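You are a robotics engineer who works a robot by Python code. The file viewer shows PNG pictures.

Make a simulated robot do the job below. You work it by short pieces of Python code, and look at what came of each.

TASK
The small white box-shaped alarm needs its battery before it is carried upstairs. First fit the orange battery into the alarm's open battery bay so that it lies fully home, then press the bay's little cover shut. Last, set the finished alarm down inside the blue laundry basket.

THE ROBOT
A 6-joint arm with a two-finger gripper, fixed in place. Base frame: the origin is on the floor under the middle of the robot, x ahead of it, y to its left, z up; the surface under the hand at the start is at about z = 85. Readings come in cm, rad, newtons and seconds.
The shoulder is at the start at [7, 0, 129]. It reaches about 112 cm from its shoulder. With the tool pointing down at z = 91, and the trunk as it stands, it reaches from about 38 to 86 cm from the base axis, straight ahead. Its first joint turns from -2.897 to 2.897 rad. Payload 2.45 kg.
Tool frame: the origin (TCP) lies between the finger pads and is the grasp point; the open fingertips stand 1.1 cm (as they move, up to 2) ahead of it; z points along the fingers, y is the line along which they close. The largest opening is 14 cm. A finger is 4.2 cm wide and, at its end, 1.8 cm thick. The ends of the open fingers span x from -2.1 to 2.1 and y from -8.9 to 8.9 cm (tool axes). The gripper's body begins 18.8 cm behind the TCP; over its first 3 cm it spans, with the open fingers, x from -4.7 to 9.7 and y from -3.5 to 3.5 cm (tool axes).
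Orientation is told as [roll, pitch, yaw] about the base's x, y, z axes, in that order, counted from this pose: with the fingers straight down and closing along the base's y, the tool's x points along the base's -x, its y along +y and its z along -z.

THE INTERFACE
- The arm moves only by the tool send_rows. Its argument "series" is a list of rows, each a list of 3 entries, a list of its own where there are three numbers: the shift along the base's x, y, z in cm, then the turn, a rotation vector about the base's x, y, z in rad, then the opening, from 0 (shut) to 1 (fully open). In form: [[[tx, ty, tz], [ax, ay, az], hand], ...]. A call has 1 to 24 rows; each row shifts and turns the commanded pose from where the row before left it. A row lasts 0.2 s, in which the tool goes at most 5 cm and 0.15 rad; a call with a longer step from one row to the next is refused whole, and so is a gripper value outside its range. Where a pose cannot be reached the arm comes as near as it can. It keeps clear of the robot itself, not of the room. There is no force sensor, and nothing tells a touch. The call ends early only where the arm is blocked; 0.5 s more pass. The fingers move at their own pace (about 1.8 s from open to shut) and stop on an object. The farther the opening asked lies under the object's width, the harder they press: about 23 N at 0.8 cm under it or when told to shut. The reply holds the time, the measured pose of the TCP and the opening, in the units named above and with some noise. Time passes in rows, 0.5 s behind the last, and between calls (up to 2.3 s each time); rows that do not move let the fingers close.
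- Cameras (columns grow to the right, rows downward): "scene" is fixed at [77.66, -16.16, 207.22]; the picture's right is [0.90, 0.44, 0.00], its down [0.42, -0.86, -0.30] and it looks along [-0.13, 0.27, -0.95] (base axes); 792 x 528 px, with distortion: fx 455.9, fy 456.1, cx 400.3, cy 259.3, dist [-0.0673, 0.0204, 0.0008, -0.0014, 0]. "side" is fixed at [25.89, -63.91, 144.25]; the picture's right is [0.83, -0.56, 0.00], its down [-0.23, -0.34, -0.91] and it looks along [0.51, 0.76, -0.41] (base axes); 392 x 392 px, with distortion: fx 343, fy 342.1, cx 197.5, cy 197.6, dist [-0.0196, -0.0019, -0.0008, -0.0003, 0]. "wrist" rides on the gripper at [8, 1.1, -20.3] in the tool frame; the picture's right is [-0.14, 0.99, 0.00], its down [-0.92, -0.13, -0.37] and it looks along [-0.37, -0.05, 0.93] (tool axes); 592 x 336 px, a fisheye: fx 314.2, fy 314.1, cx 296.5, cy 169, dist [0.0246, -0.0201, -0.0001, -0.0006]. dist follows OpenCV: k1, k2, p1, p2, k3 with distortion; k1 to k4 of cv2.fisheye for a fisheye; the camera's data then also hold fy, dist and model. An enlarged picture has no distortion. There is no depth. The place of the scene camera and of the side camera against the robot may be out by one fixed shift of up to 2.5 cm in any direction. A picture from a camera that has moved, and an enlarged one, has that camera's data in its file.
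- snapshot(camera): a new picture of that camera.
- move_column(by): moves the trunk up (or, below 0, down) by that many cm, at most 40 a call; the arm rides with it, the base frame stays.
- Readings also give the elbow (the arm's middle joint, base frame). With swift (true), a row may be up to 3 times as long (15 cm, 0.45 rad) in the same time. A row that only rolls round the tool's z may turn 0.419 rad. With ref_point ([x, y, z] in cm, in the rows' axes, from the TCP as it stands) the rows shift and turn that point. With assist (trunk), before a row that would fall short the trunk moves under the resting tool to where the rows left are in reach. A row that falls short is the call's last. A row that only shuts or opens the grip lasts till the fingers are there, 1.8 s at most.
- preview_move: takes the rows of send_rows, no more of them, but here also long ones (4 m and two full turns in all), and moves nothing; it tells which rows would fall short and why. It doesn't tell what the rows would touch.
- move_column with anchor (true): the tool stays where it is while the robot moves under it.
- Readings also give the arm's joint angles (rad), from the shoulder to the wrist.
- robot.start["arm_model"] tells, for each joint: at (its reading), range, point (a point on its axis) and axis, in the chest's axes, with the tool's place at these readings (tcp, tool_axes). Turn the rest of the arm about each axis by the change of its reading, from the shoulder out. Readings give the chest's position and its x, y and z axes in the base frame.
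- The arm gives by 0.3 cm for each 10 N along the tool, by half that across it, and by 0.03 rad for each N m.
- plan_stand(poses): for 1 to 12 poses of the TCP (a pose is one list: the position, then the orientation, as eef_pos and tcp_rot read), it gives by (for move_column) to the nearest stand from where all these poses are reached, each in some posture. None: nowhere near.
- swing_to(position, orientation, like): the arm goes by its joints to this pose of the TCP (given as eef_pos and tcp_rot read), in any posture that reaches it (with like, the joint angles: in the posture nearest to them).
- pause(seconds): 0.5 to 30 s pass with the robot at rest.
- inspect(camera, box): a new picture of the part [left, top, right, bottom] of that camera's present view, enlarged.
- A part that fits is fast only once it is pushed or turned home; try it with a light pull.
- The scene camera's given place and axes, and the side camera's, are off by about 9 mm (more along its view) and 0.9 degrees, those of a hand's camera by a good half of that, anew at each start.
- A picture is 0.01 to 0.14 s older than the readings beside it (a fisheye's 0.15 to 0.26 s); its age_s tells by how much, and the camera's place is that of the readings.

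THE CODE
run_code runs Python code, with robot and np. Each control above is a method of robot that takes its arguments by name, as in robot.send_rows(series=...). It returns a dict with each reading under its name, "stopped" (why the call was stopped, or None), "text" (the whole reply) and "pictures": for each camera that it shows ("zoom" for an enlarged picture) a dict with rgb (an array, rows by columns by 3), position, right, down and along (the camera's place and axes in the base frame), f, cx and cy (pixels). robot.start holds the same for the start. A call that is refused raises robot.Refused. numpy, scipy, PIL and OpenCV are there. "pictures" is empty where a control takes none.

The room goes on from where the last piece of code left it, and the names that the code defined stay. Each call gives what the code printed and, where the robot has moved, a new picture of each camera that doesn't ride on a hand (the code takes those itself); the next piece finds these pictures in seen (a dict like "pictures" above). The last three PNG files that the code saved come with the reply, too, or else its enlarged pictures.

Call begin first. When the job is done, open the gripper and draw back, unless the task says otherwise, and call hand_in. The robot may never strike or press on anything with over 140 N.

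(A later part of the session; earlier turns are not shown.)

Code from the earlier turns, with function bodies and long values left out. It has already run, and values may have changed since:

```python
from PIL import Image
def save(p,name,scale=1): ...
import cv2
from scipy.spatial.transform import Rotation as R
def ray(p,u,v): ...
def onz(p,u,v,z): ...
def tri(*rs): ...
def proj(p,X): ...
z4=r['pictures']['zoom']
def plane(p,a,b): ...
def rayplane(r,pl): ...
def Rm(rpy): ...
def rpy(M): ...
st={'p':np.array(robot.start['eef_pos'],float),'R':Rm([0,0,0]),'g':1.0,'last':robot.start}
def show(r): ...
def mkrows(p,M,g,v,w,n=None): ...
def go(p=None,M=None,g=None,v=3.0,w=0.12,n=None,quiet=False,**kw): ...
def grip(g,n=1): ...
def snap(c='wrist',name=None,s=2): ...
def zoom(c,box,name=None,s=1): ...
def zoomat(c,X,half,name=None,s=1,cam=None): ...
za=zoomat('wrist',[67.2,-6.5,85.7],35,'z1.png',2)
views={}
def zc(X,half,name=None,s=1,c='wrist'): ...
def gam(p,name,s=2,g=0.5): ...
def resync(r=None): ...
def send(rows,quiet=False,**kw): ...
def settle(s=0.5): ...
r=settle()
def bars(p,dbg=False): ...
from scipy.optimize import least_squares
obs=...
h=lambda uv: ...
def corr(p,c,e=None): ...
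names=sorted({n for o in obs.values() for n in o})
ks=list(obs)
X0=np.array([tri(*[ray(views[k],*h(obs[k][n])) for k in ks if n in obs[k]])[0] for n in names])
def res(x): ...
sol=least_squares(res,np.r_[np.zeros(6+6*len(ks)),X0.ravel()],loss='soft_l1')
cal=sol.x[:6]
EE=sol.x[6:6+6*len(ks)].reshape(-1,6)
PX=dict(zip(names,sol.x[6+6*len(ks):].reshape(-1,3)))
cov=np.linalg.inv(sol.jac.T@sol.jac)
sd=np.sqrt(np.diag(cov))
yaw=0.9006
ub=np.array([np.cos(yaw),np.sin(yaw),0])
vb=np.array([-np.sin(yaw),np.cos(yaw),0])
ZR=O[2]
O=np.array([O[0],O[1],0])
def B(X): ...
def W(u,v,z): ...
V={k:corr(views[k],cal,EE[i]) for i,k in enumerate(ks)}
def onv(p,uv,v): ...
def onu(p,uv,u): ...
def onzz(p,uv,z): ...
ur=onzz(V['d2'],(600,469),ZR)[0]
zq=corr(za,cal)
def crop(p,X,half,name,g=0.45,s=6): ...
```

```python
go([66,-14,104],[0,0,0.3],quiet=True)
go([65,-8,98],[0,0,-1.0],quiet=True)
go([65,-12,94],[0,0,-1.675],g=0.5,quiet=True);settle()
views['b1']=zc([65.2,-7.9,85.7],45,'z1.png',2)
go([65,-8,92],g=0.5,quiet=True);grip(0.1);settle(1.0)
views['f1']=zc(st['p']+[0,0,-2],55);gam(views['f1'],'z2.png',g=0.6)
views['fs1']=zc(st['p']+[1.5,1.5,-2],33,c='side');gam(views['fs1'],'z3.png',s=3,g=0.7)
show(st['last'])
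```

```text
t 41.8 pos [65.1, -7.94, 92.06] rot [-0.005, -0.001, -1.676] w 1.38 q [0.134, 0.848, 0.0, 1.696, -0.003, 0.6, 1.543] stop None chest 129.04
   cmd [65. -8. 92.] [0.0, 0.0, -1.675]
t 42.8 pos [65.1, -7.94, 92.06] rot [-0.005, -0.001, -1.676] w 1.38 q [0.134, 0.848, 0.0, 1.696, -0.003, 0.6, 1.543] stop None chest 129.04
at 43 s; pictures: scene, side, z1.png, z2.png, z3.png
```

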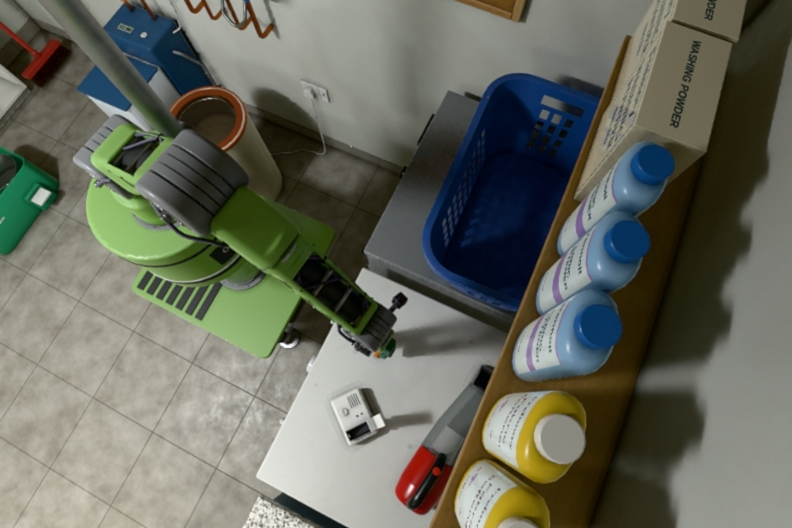

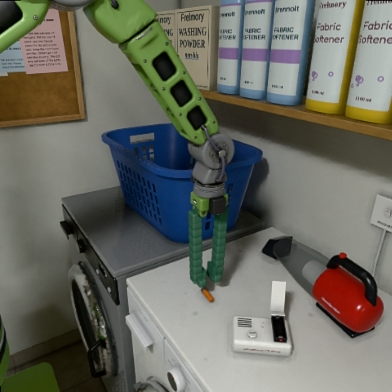

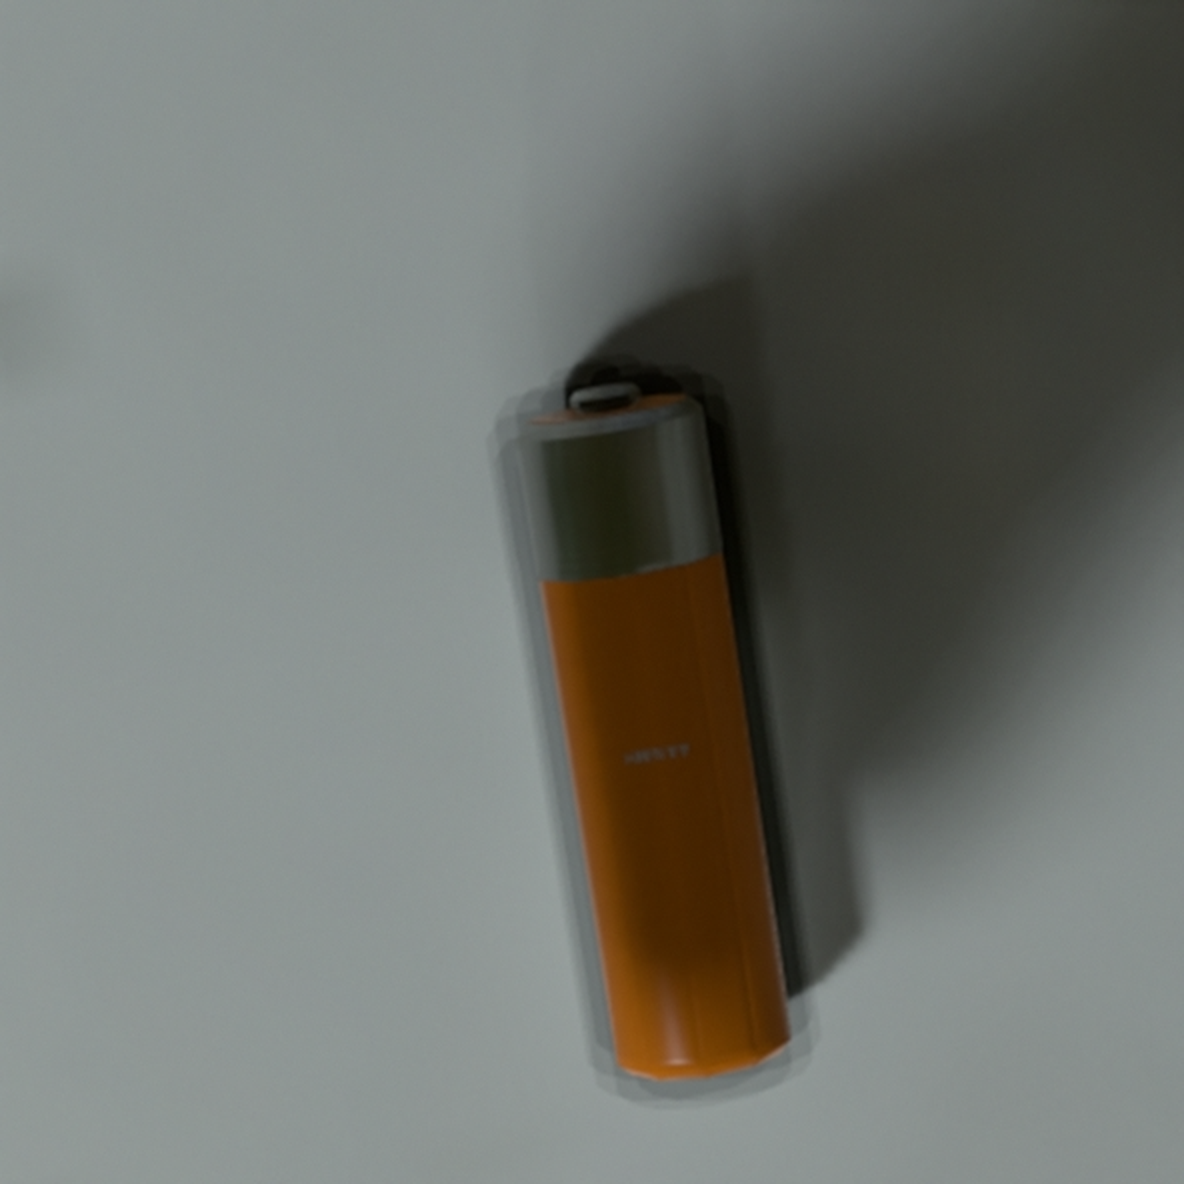

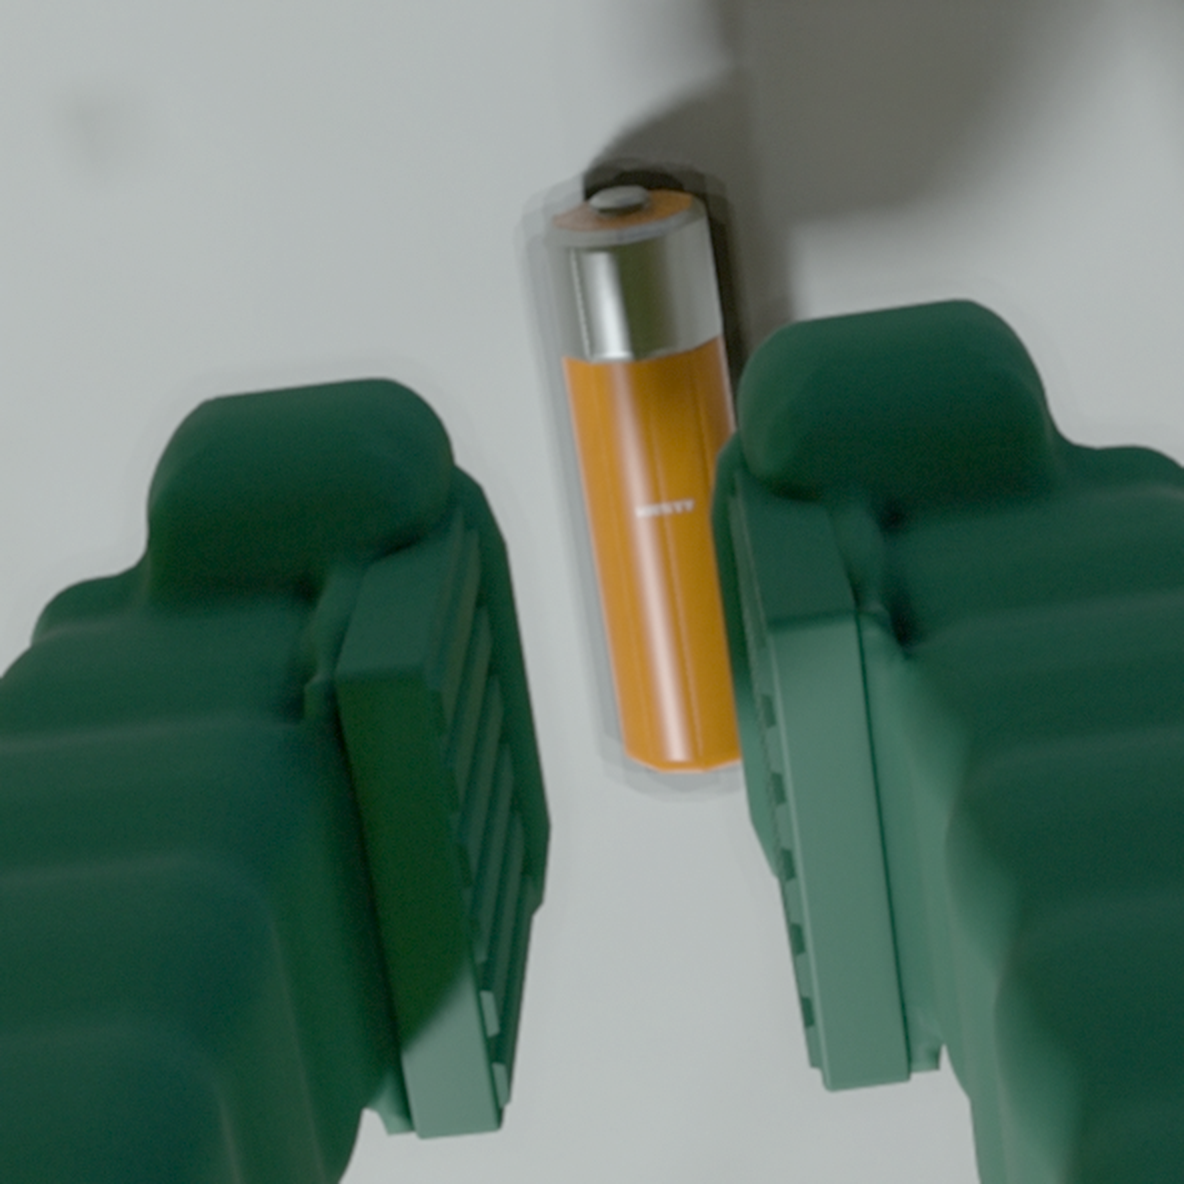

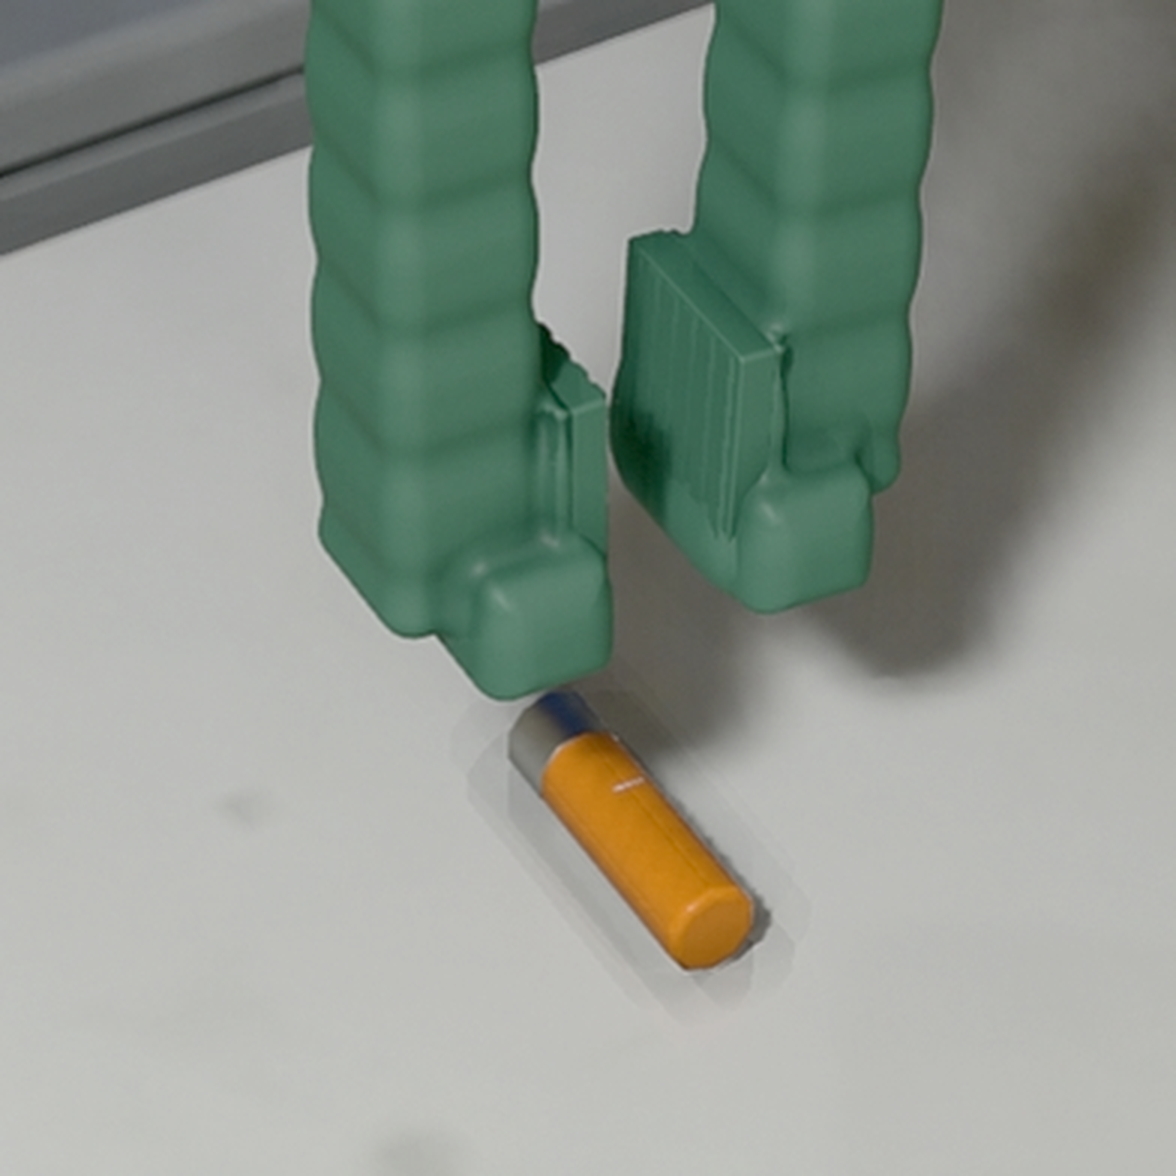

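```python
h3=lambda uv:((uv[0]+.5)/3-.5,(uv[1]+.5)/3-.5)
b1=corr(views['b1'],cal);f1=corr(views['f1'],cal)
T,e=tri(ray(zq,*h((495,778))),ray(b1,*h((657,754))),ray(f1,*h((665,509))));print('text',T,e)
so=dict(LT=(337,11),LO=(476,19),FT=(327,362),FO=(469,371),PT=(357,601),PO=(492,611),PC=(424,591),G1b=(120,408),G5b=(125,486),BT=(316,319),BO=(458,330))
def rs(x):
    c=x[:6];Tt=x[6:9]
    q=corr(z4,c);o=[c[:3]/1.8,c[3:]/0.012,((proj(q,[PX[n] for n in so])-np.array([h(v) for v in so.values()]))/1.0).ravel()]
    o.append((proj(corr(views['fs1'],c),Tt)[0]-h3((628,785)))/1.0)
    for p,uv in((zq,(495,778)),(b1,(657,754)),(f1,(665,509))): o.append((proj(p,Tt)[0]-h(uv))/4)
    return np.concatenate(o)
s2=least_squares(rs,np.r_[np.zeros(6),T]);cs=s2.x[:6];print(cs,s2.x[6:],s2.fun)
zb=s2.x[8]-0.7
for p,pts in((b1,dict(nub=(605,392),gl=(541,582),gr=(721,554),ml=(618,1066),mr=(790,1041))),(f1,dict(nub=(620,198),gl=(563,357),gr=(722,336),ml=(626,753)))):
    for nm,uv in pts.items(): print(nm,onz(p,*h(uv),zb))
fs=corr(views['fs1'],cs)
a=np.asarray(fs['rgb']).copy();a=cv2.resize(a,None,fx=3,fy=3,interpolation=cv2.INTER_CUBIC)
def drawbox(a,p,tcp,Rt,lo,hi,s,col=(255,0,0)):
    import itertools
    C=np.array(list(itertools.product(*zip(lo,hi))));P=(proj(p,tcp+C@Rt.T)+.5)*s-.5
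    for i in range(8):
        for j in range(i):
            if (C[i]!=C[j]).sum()==1: cv2.line(a,tuple(P[i].round().astype(int).tolist()),tuple(P[j].round().astype(int).tolist()),col,1,cv2.LINE_AA)
for sg in(1,-1): drawbox(a,fs,fs['tcp'],fs['Rt'],[-2.1,sg*.69,0.3],[2.1,sg*2.49,2.0],3)
Image.fromarray(a).save('z1.png')
a=cv2.resize(((np.asarray(f1['rgb'])/255.)**.6*255).astype(np.uint8),None,fx=2,fy=2,interpolation=cv2.INTER_CUBIC)
for sg in(1,-1): drawbox(a,f1,f1['tcp'],f1['Rt'],[-2.1,sg*.69,0.3],[2.1,sg*2.49,2.0],2)
Image.fromarray(a).save('z2.png')
```

```text
text [65.293 -8.059 86.423] [0.06310233254243361, 0.026761982410798846, 0.0752114553458687]
[-0.761  1.14  -1.078 -0.002 -0.006 -0.019] [65.245 -8.077 86.261] [-0.423  0.633 -0.599 -0.146 -0.516 -1.611 -0.114 -1.067  0.203 -0.402
 -0.282 -1.059 -0.591  0.033  2.989  0.096 -0.588  0.393  0.095  0.39
 -0.864  0.869 -0.794  0.571  0.095 -0.292 -1.758  0.506  1.414 -0.099
  0.11   0.141 -0.378 -0.356 -1.755 -0.4  ]
nub [65.47  -5.555 85.561]
gl [64.674 -6.775 85.561]
gr [66.033 -6.885 85.561]
ml [ 64.346 -10.519  85.561]
mr [ 65.704 -10.631  85.561]
nub [65.56  -5.58  85.561]
gl [64.764 -6.822 85.561]
gr [66.135 -6.953 85.561]
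ml [ 64.446 -10.546  85.561]
at 43 s; pictures: z1.png, z2.png
```

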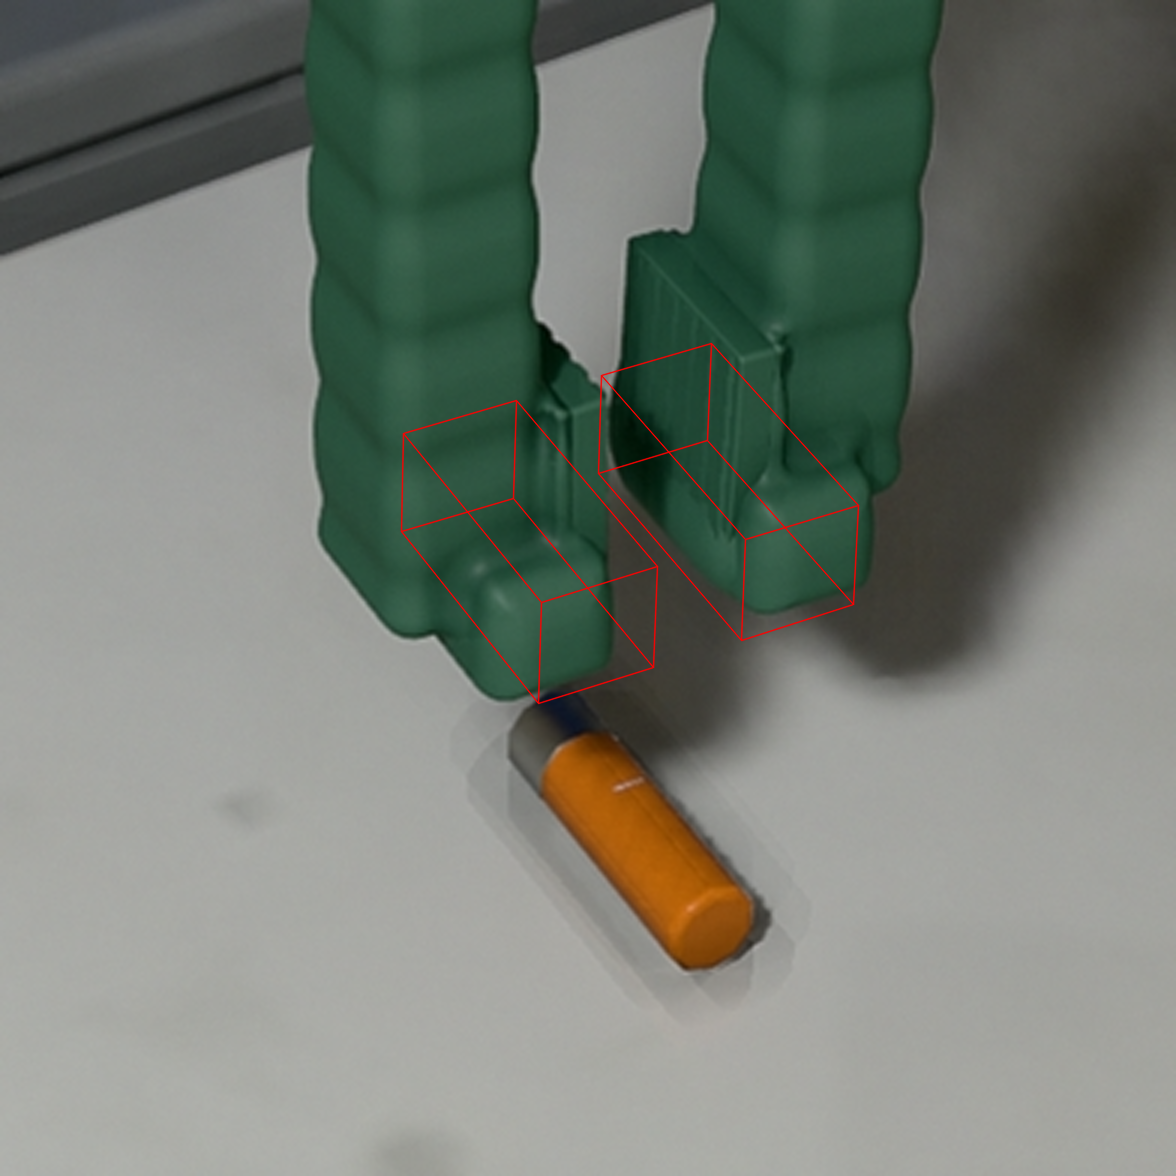

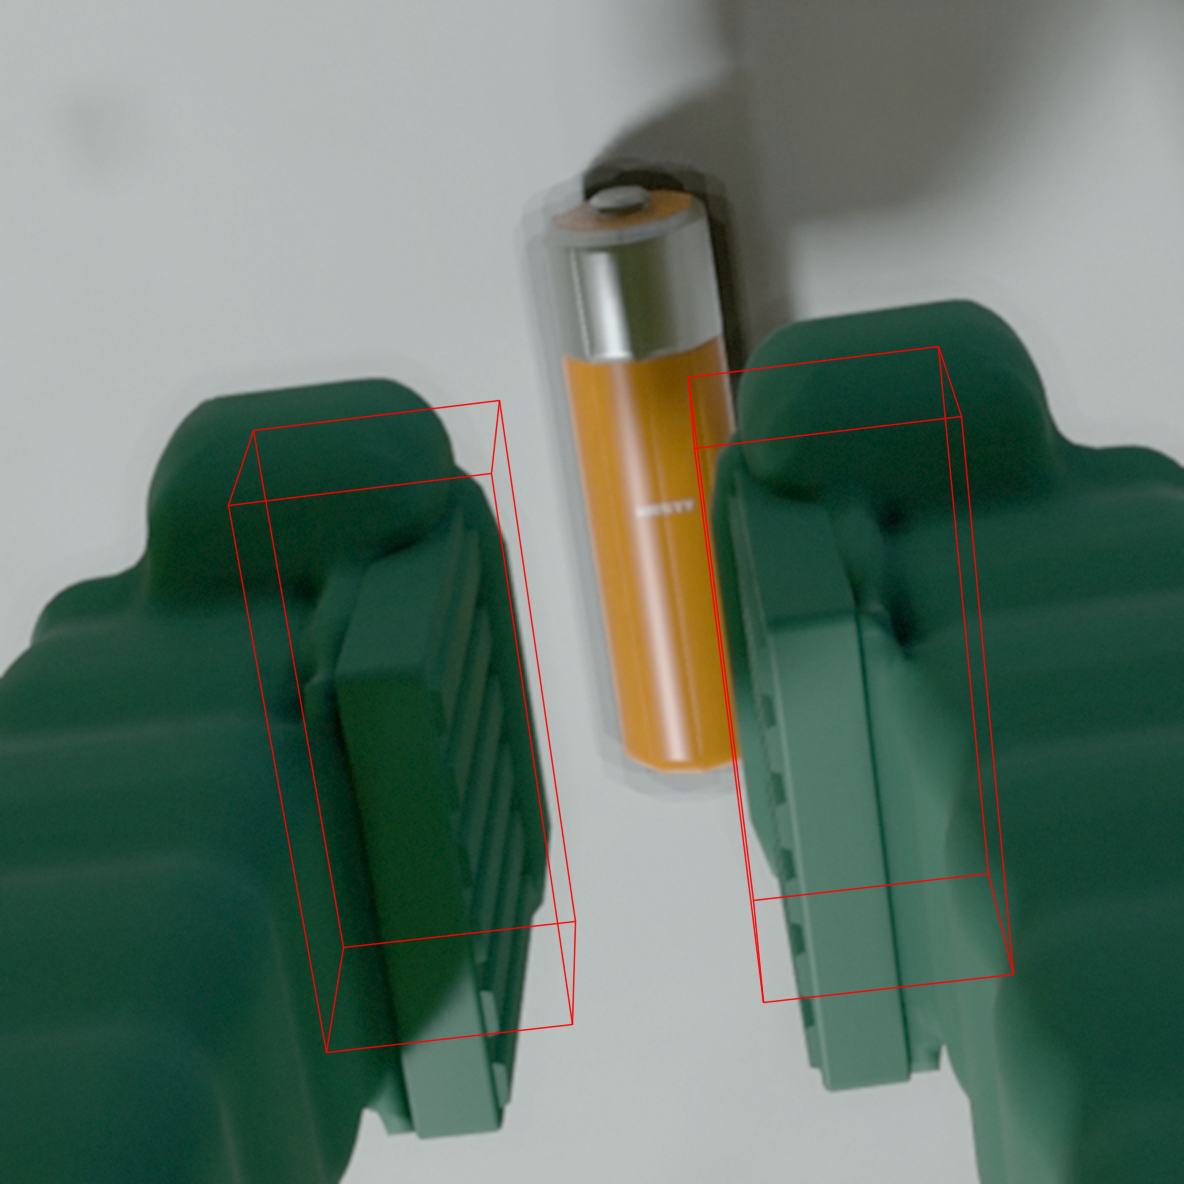

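```python
grip(0.22)
go([65.27,-7.8,89.5],[0,0,-1.658],v=1.0,quiet=True)
go([65.27,-7.8,87.5],v=0.5,quiet=True);show(settle())
views['g1']=zc(st['p']+[0,0,-2],55);gam(views['g1'],'z2.png',g=0.6)
views['gs1']=zc(st['p']+[1.5,1.5,-2],33,c='side');gam(views['gs1'],'z3.png',s=3,g=0.7)
```

```text
t 43.6 pos [65.1, -7.94, 92.06] rot [-0.005, -0.001, -1.676] w 3.14 q [0.134, 0.848, 0.0, 1.696, -0.003, 0.6, 1.543] stop None chest 129.04
   cmd [65. -8. 92.] [0.0, 0.0, -1.675]
t 46.6 pos [65.32, -7.69, 87.43] rot [-0.006, -0.002, -1.657] w 3.14 q [0.129, 0.939, 0.0, 1.665, -0.003, 0.543, 1.531] stop None chest 129.04
at 47 s; pictures: scene, side, z2.png, z3.png
```

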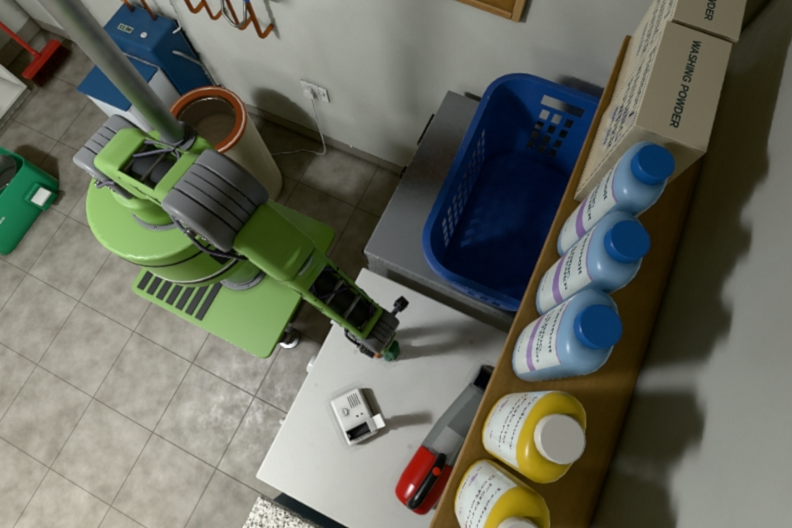

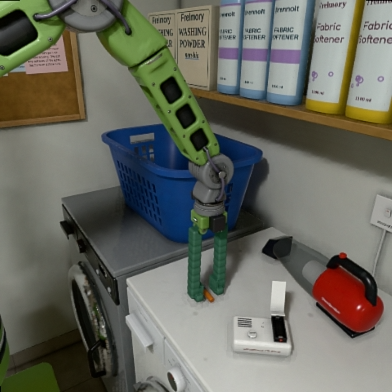

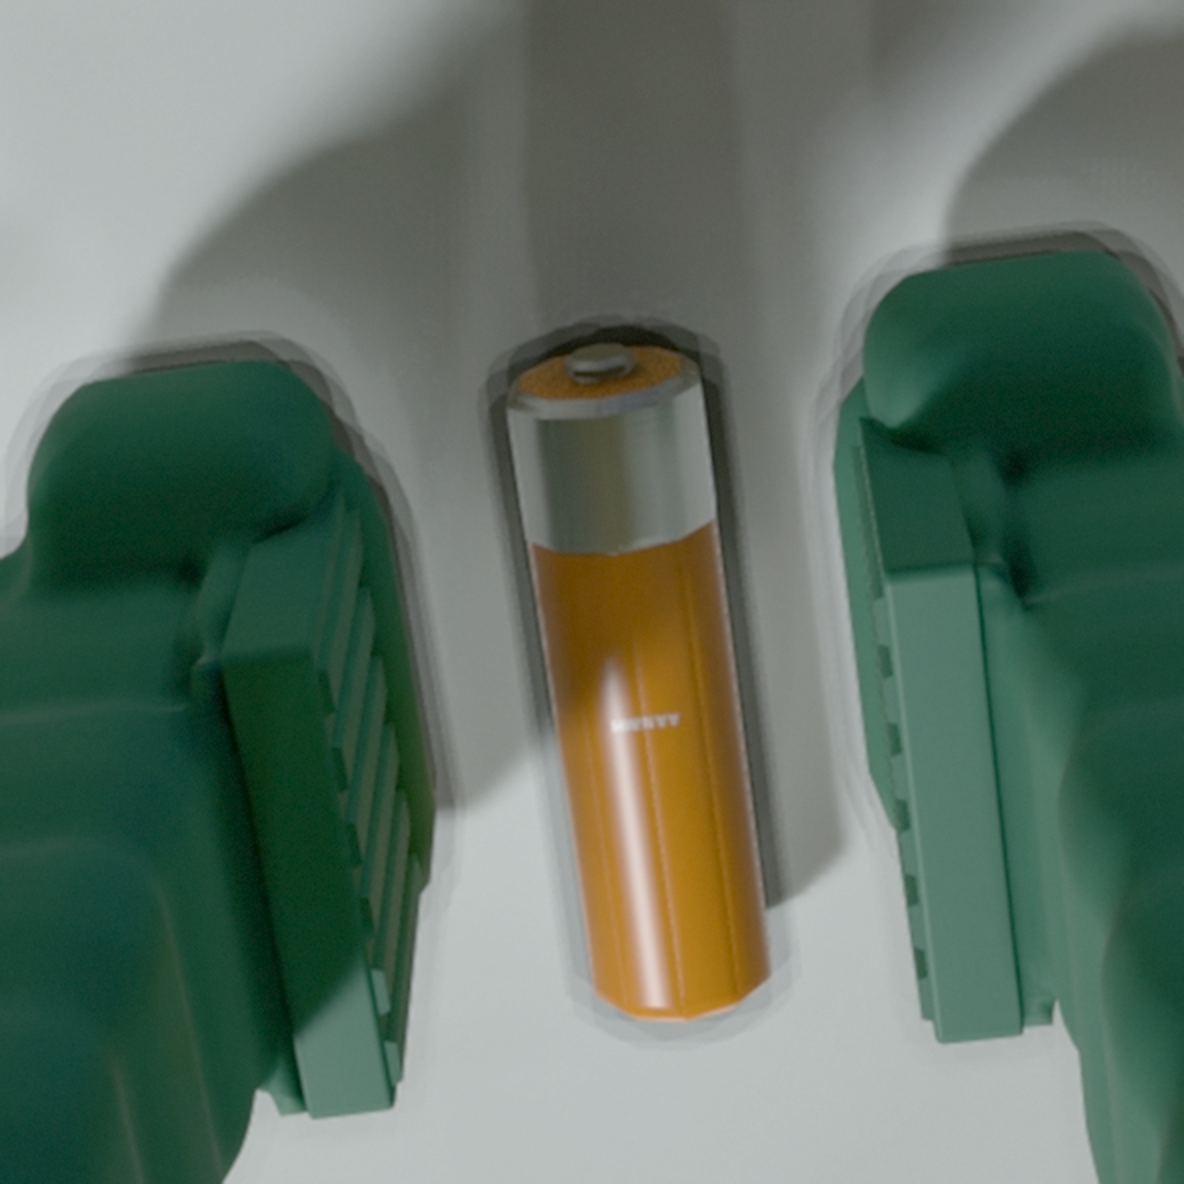

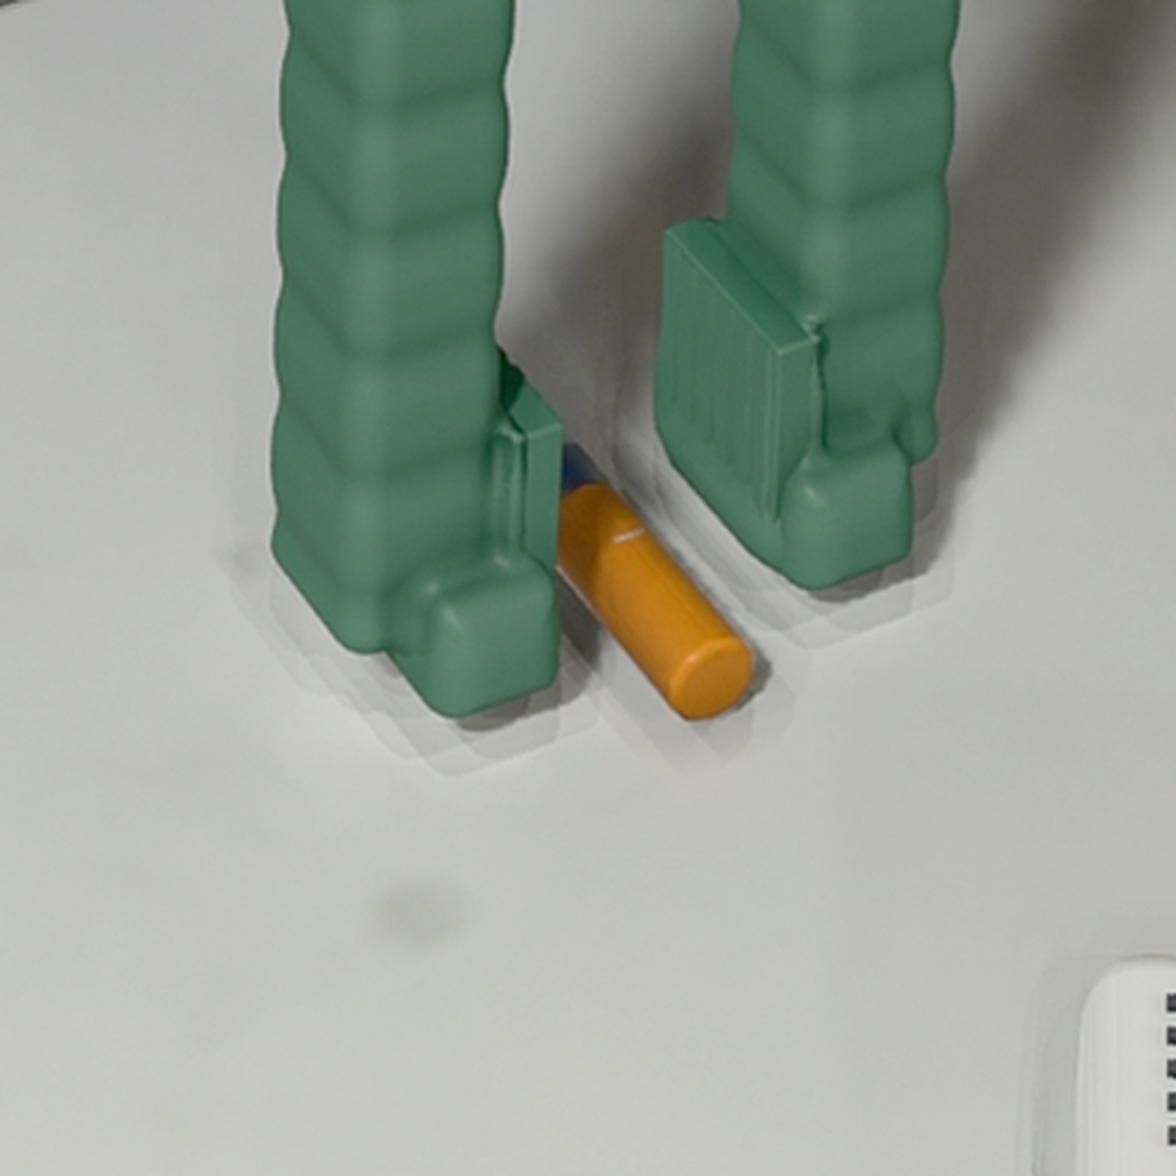

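```python
go([65.27,-7.8,87.3],v=0.5,quiet=True)
send([[[0,0,0],[0,0,0],g] for g in (0.17,0.13,0.10,0.07,0.04,0.04,0.04)]);show(settle())
views['g2']=zc(st['p']+[0,0,-2],55);gam(views['g2'],'z2.png',g=0.6)
views['gs2']=zc(st['p']+[1.5,1.5,-2],33,c='side');gam(views['gs2'],'z3.png',s=3,g=0.7)
```

```text
t 49.3 pos [65.23, -7.69, 87.24] rot [-0.006, -0.002, -1.657] w 1.22 q [0.129, 0.942, 0.0, 1.665, -0.005, 0.541, 1.531] stop None chest 129.04
   cmd [65.27 -7.8  87.3 ] [0.0, 0.0, -1.658]
t 49.8 pos [65.23, -7.69, 87.24] rot [-0.006, -0.002, -1.657] w 1.22 q [0.129, 0.942, 0.0, 1.665, -0.005, 0.541, 1.531] stop None chest 129.04
at 50 s; pictures: scene, side, z2.png, z3.png
```

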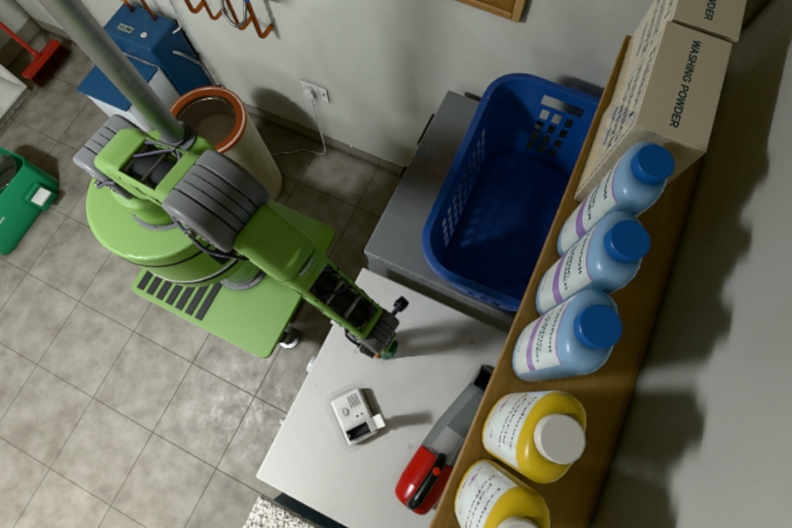

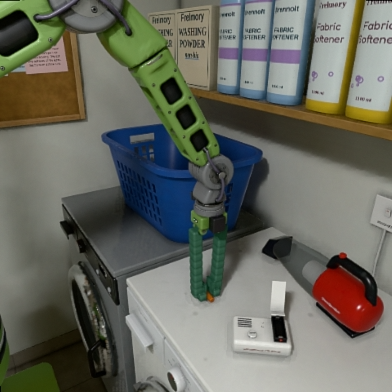

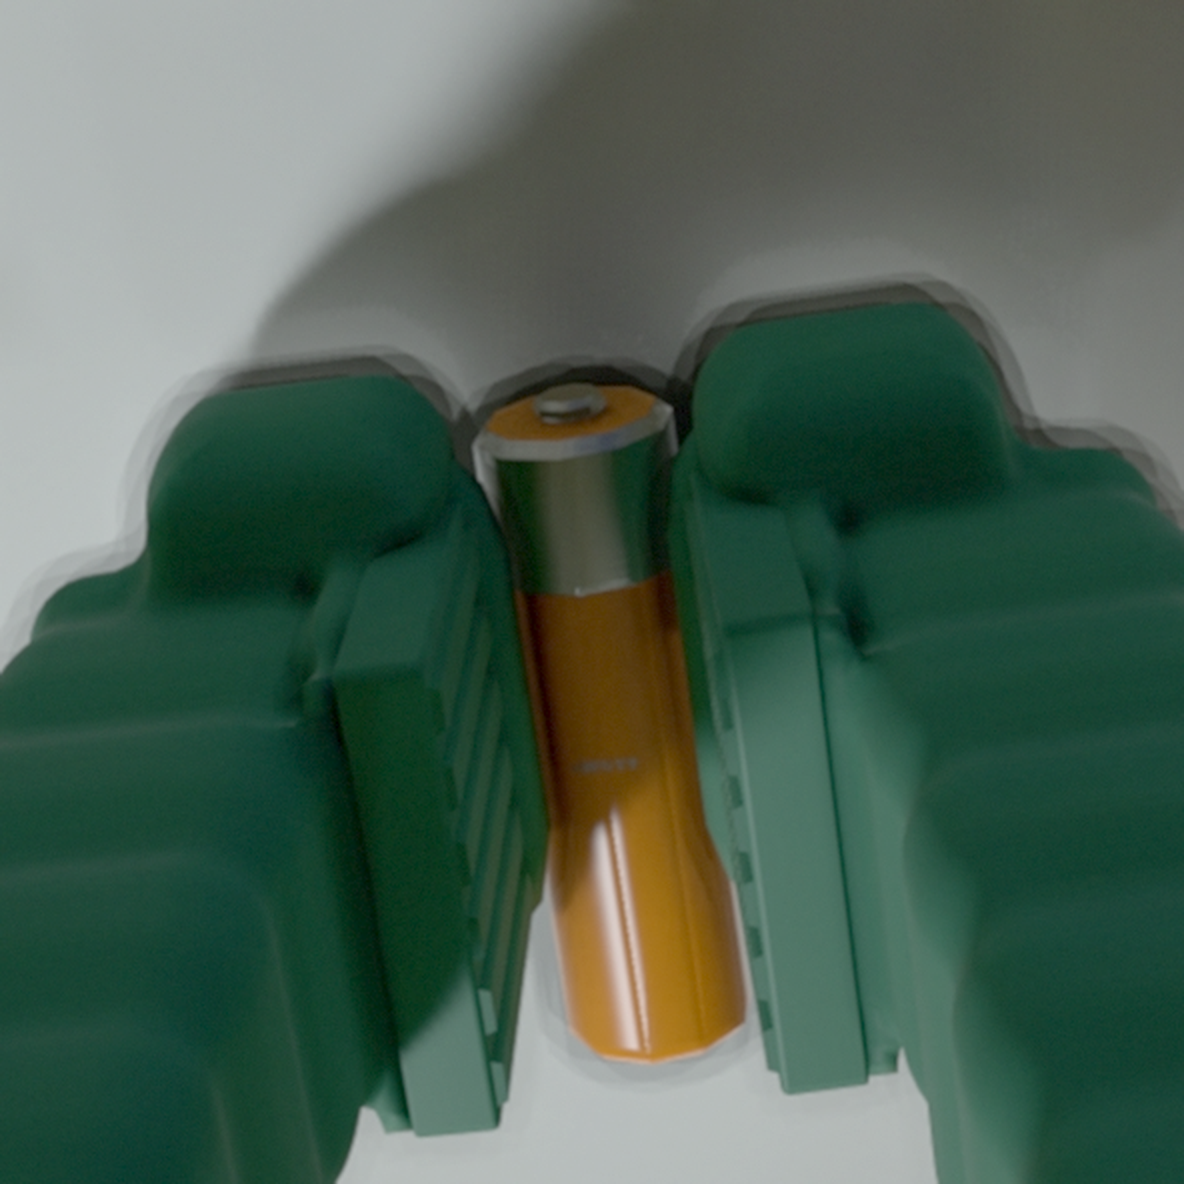

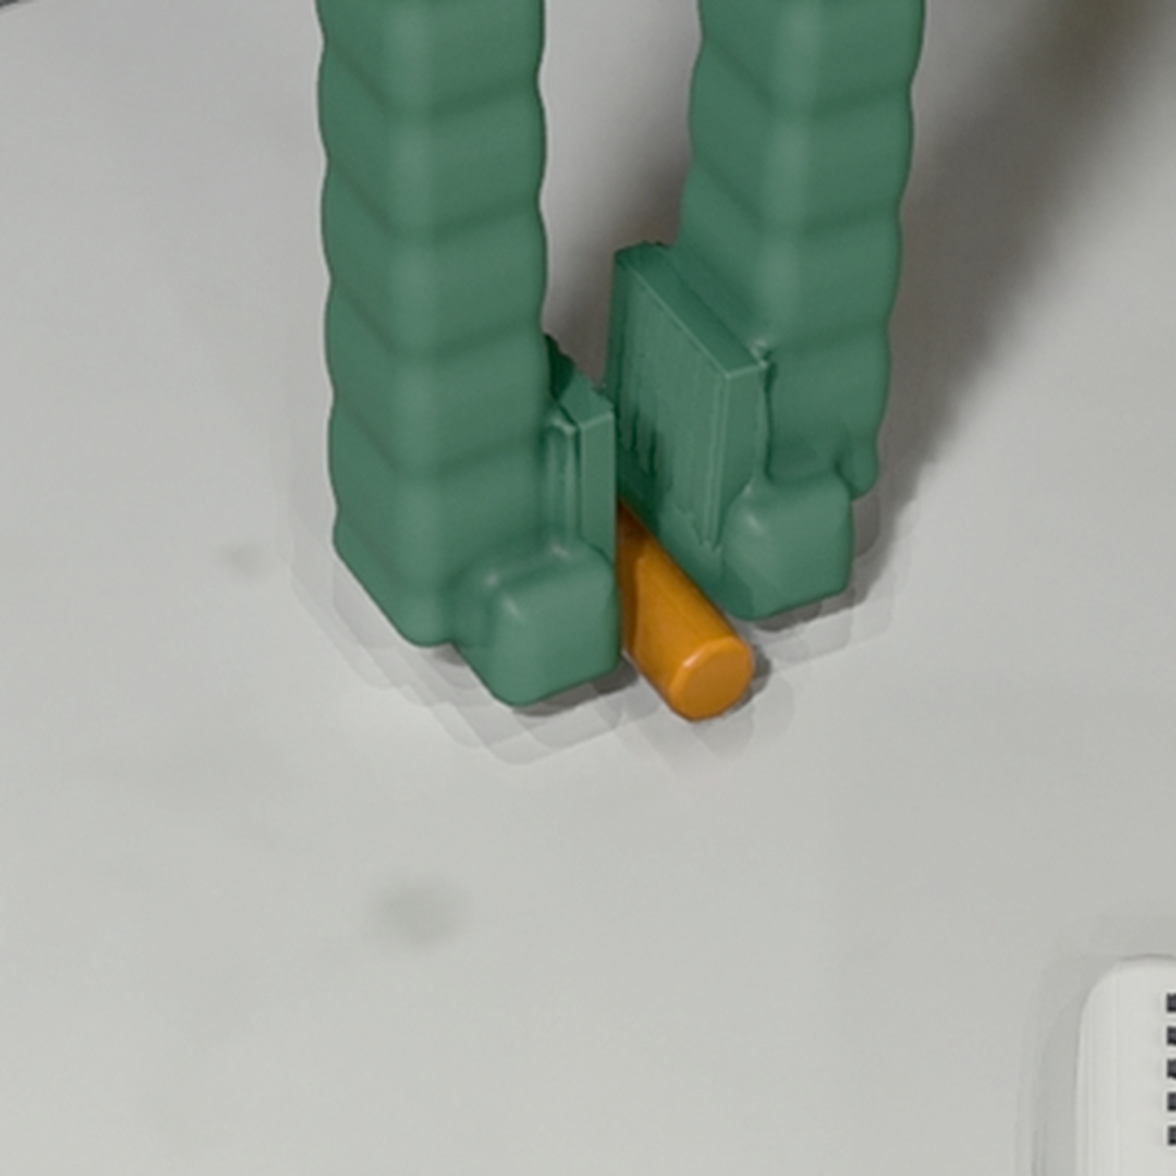

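```python
go(st['p']+[0,0,3],v=0.5,quiet=True);show(settle())
views['g3']=zc(st['p']+[0,0,-2],55);gam(views['g3'],'z2.png',g=0.6)
views['gs3']=zc(st['p']+[1.5,1.5,-2],33,c='side');gam(views['gs3'],'z3.png',s=3,g=0.7)
g2=corr(views['g2'],cal)
def totool(p,X): return (np.array(X)-p['tcp'])@p['Rt']
for nm,uv in dict(nub=(569,401),gl=(515,597),gr=(680,570),ml=(568,1030),mr=(746,1020),mtop=(650,1060)).items():
    X=onz(g2,*h(uv),85.65 if nm!='mtop' else 86.35);print(nm,X,totool(g2,X))
```

```text
t 51.8 pos [65.49, -7.69, 90.22] rot [-0.007, -0.004, -1.656] w 1.22 q [0.129, 0.887, 0.0, 1.677, -0.003, 0.583, 1.531] stop None chest 129.04
nub [65.343 -5.676 85.65 ] [ 2.02  -0.051  1.586]
gl [64.633 -7.051 85.65 ] [ 0.588 -0.64   1.593]
gr [65.855 -7.101 85.65 ] [0.644 0.582 1.585]
ml [ 64.238 -10.613  85.65 ] [-2.994 -0.727  1.6  ]
mr [ 65.597 -10.815  85.65 ] [-3.079  0.645  1.592]
mtop [ 64.876 -10.629  86.35 ] [-2.956 -0.094  0.896]
at 52 s; pictures: scene, side, z2.png, z3.png
```

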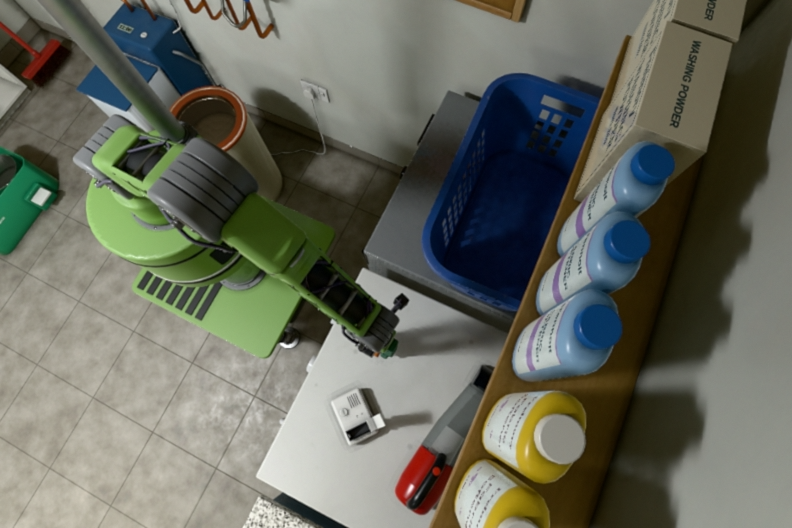

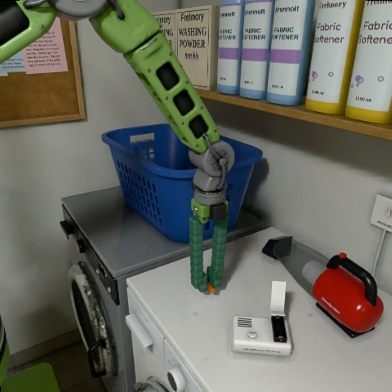

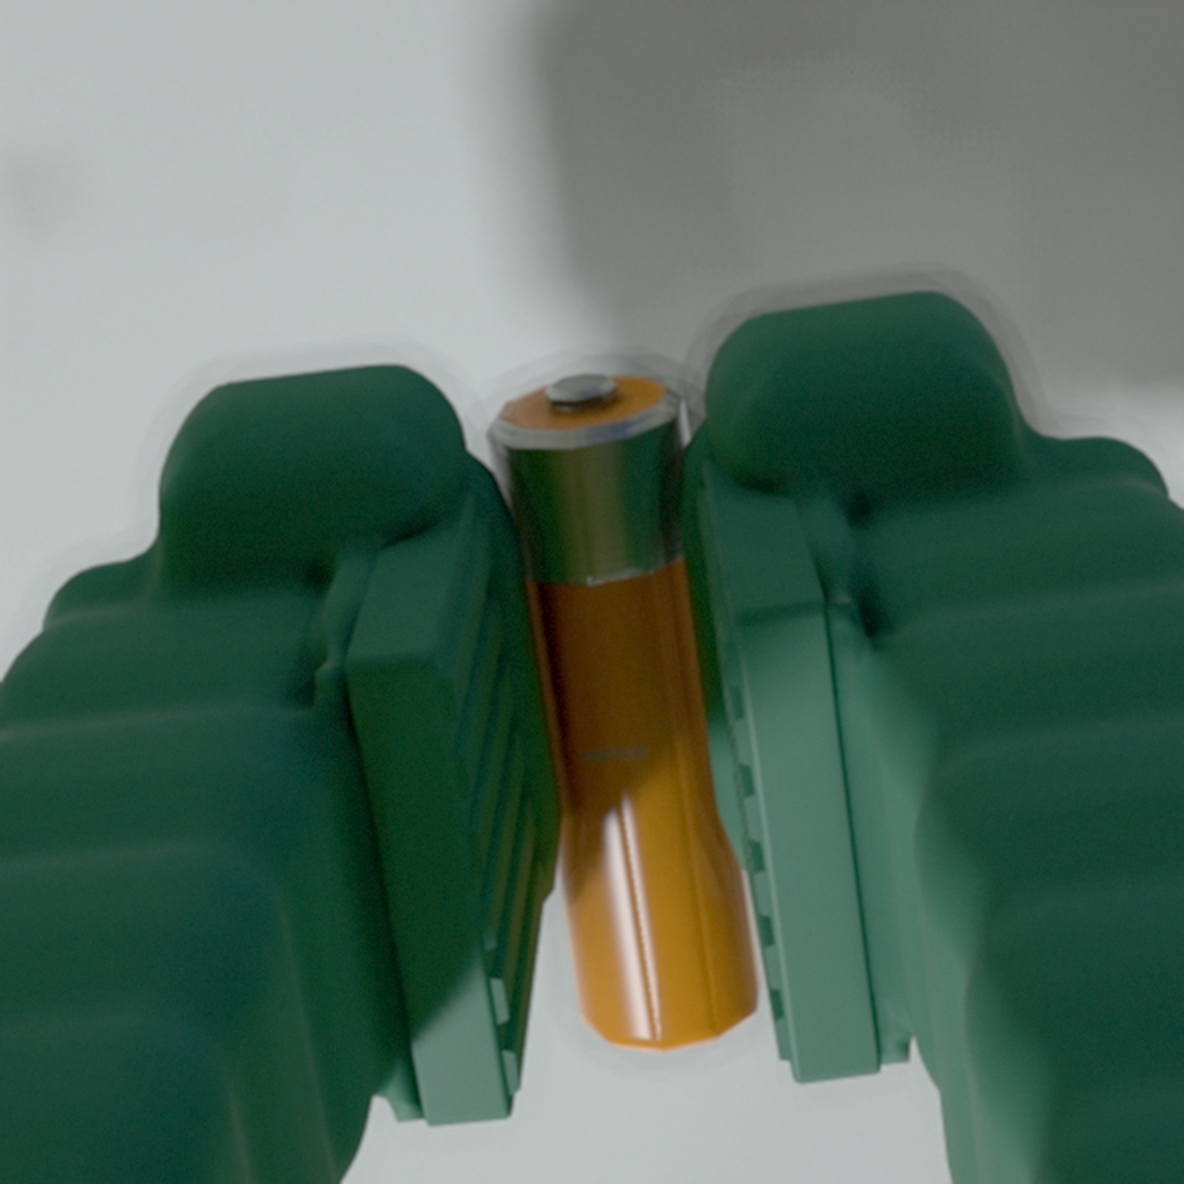

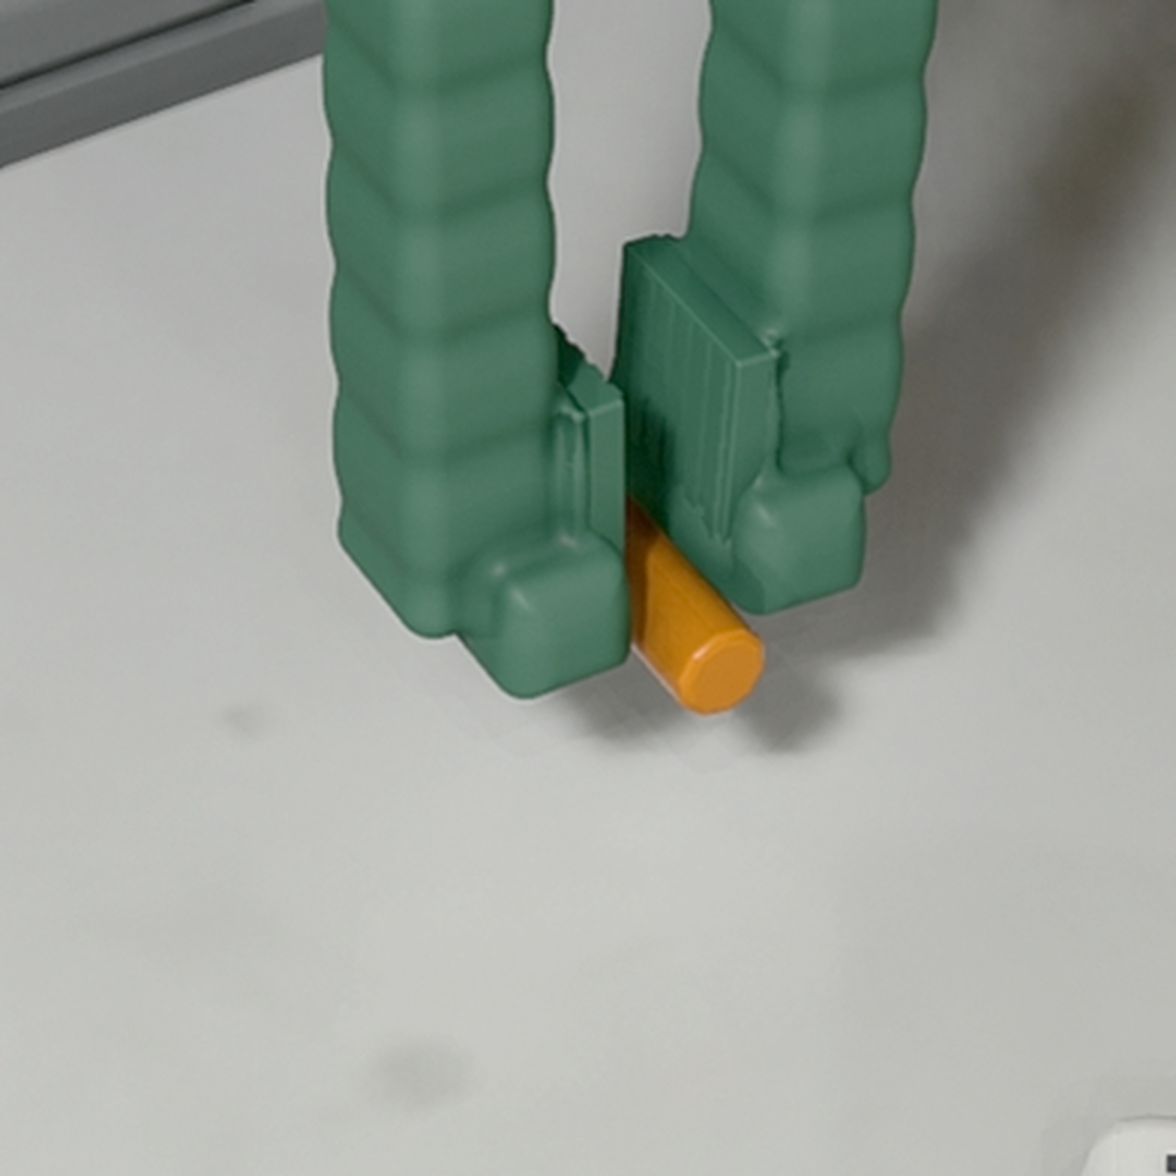

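```python
go([65.3,-10,102],v=2,quiet=True)
go(W(2.0,0,102),[0,0,-0.3],v=2,quiet=True)
go(W(2.0,0,102),[0,0,yaw],quiet=True)
go(W(2.3,0,96),v=1.5,quiet=True)
go(W(2.5,0,93.6),v=0.6,quiet=True);show(settle());print(B(st['last']['eef_pos']))
def look(tag,half=62,sidehalf=25):
    views[tag]=zc(st['p']+[0,0,-2]+vb*0.5,half);p=corr(views[tag],cal)
    a=cv2.resize(((np.asarray(p['rgb'])/255.)**.6*255).astype(np.uint8),None,fx=2,fy=2,interpolation=cv2.INTER_CUBIC)
    for n in PX:
        q=(proj(p,PX[n])[0]+.5)*2-.5;cv2.circle(a,tuple(q.round().astype(int).tolist()),3,(255,0,255),1,cv2.LINE_AA)
    Image.fromarray(a).save('z2.png')
    views[tag+'s']=zoom('side',[252,300,304,352]);gam(views[tag+'s'],'z3.png',s=3,g=0.6)
    return p
p=look('i1')
```

```text
t 62.4 pos [69.24, -28.9, 93.61] rot [0.0, -0.005, 0.899] w 1.22 q [0.436, 1.002, 0.0, 1.293, 0.005, 0.845, -1.337] stop None chest 129.04
[ 2.55  -0.017 93.61 ]
at 62 s; pictures: scene, side, z2.png, z3.png
```

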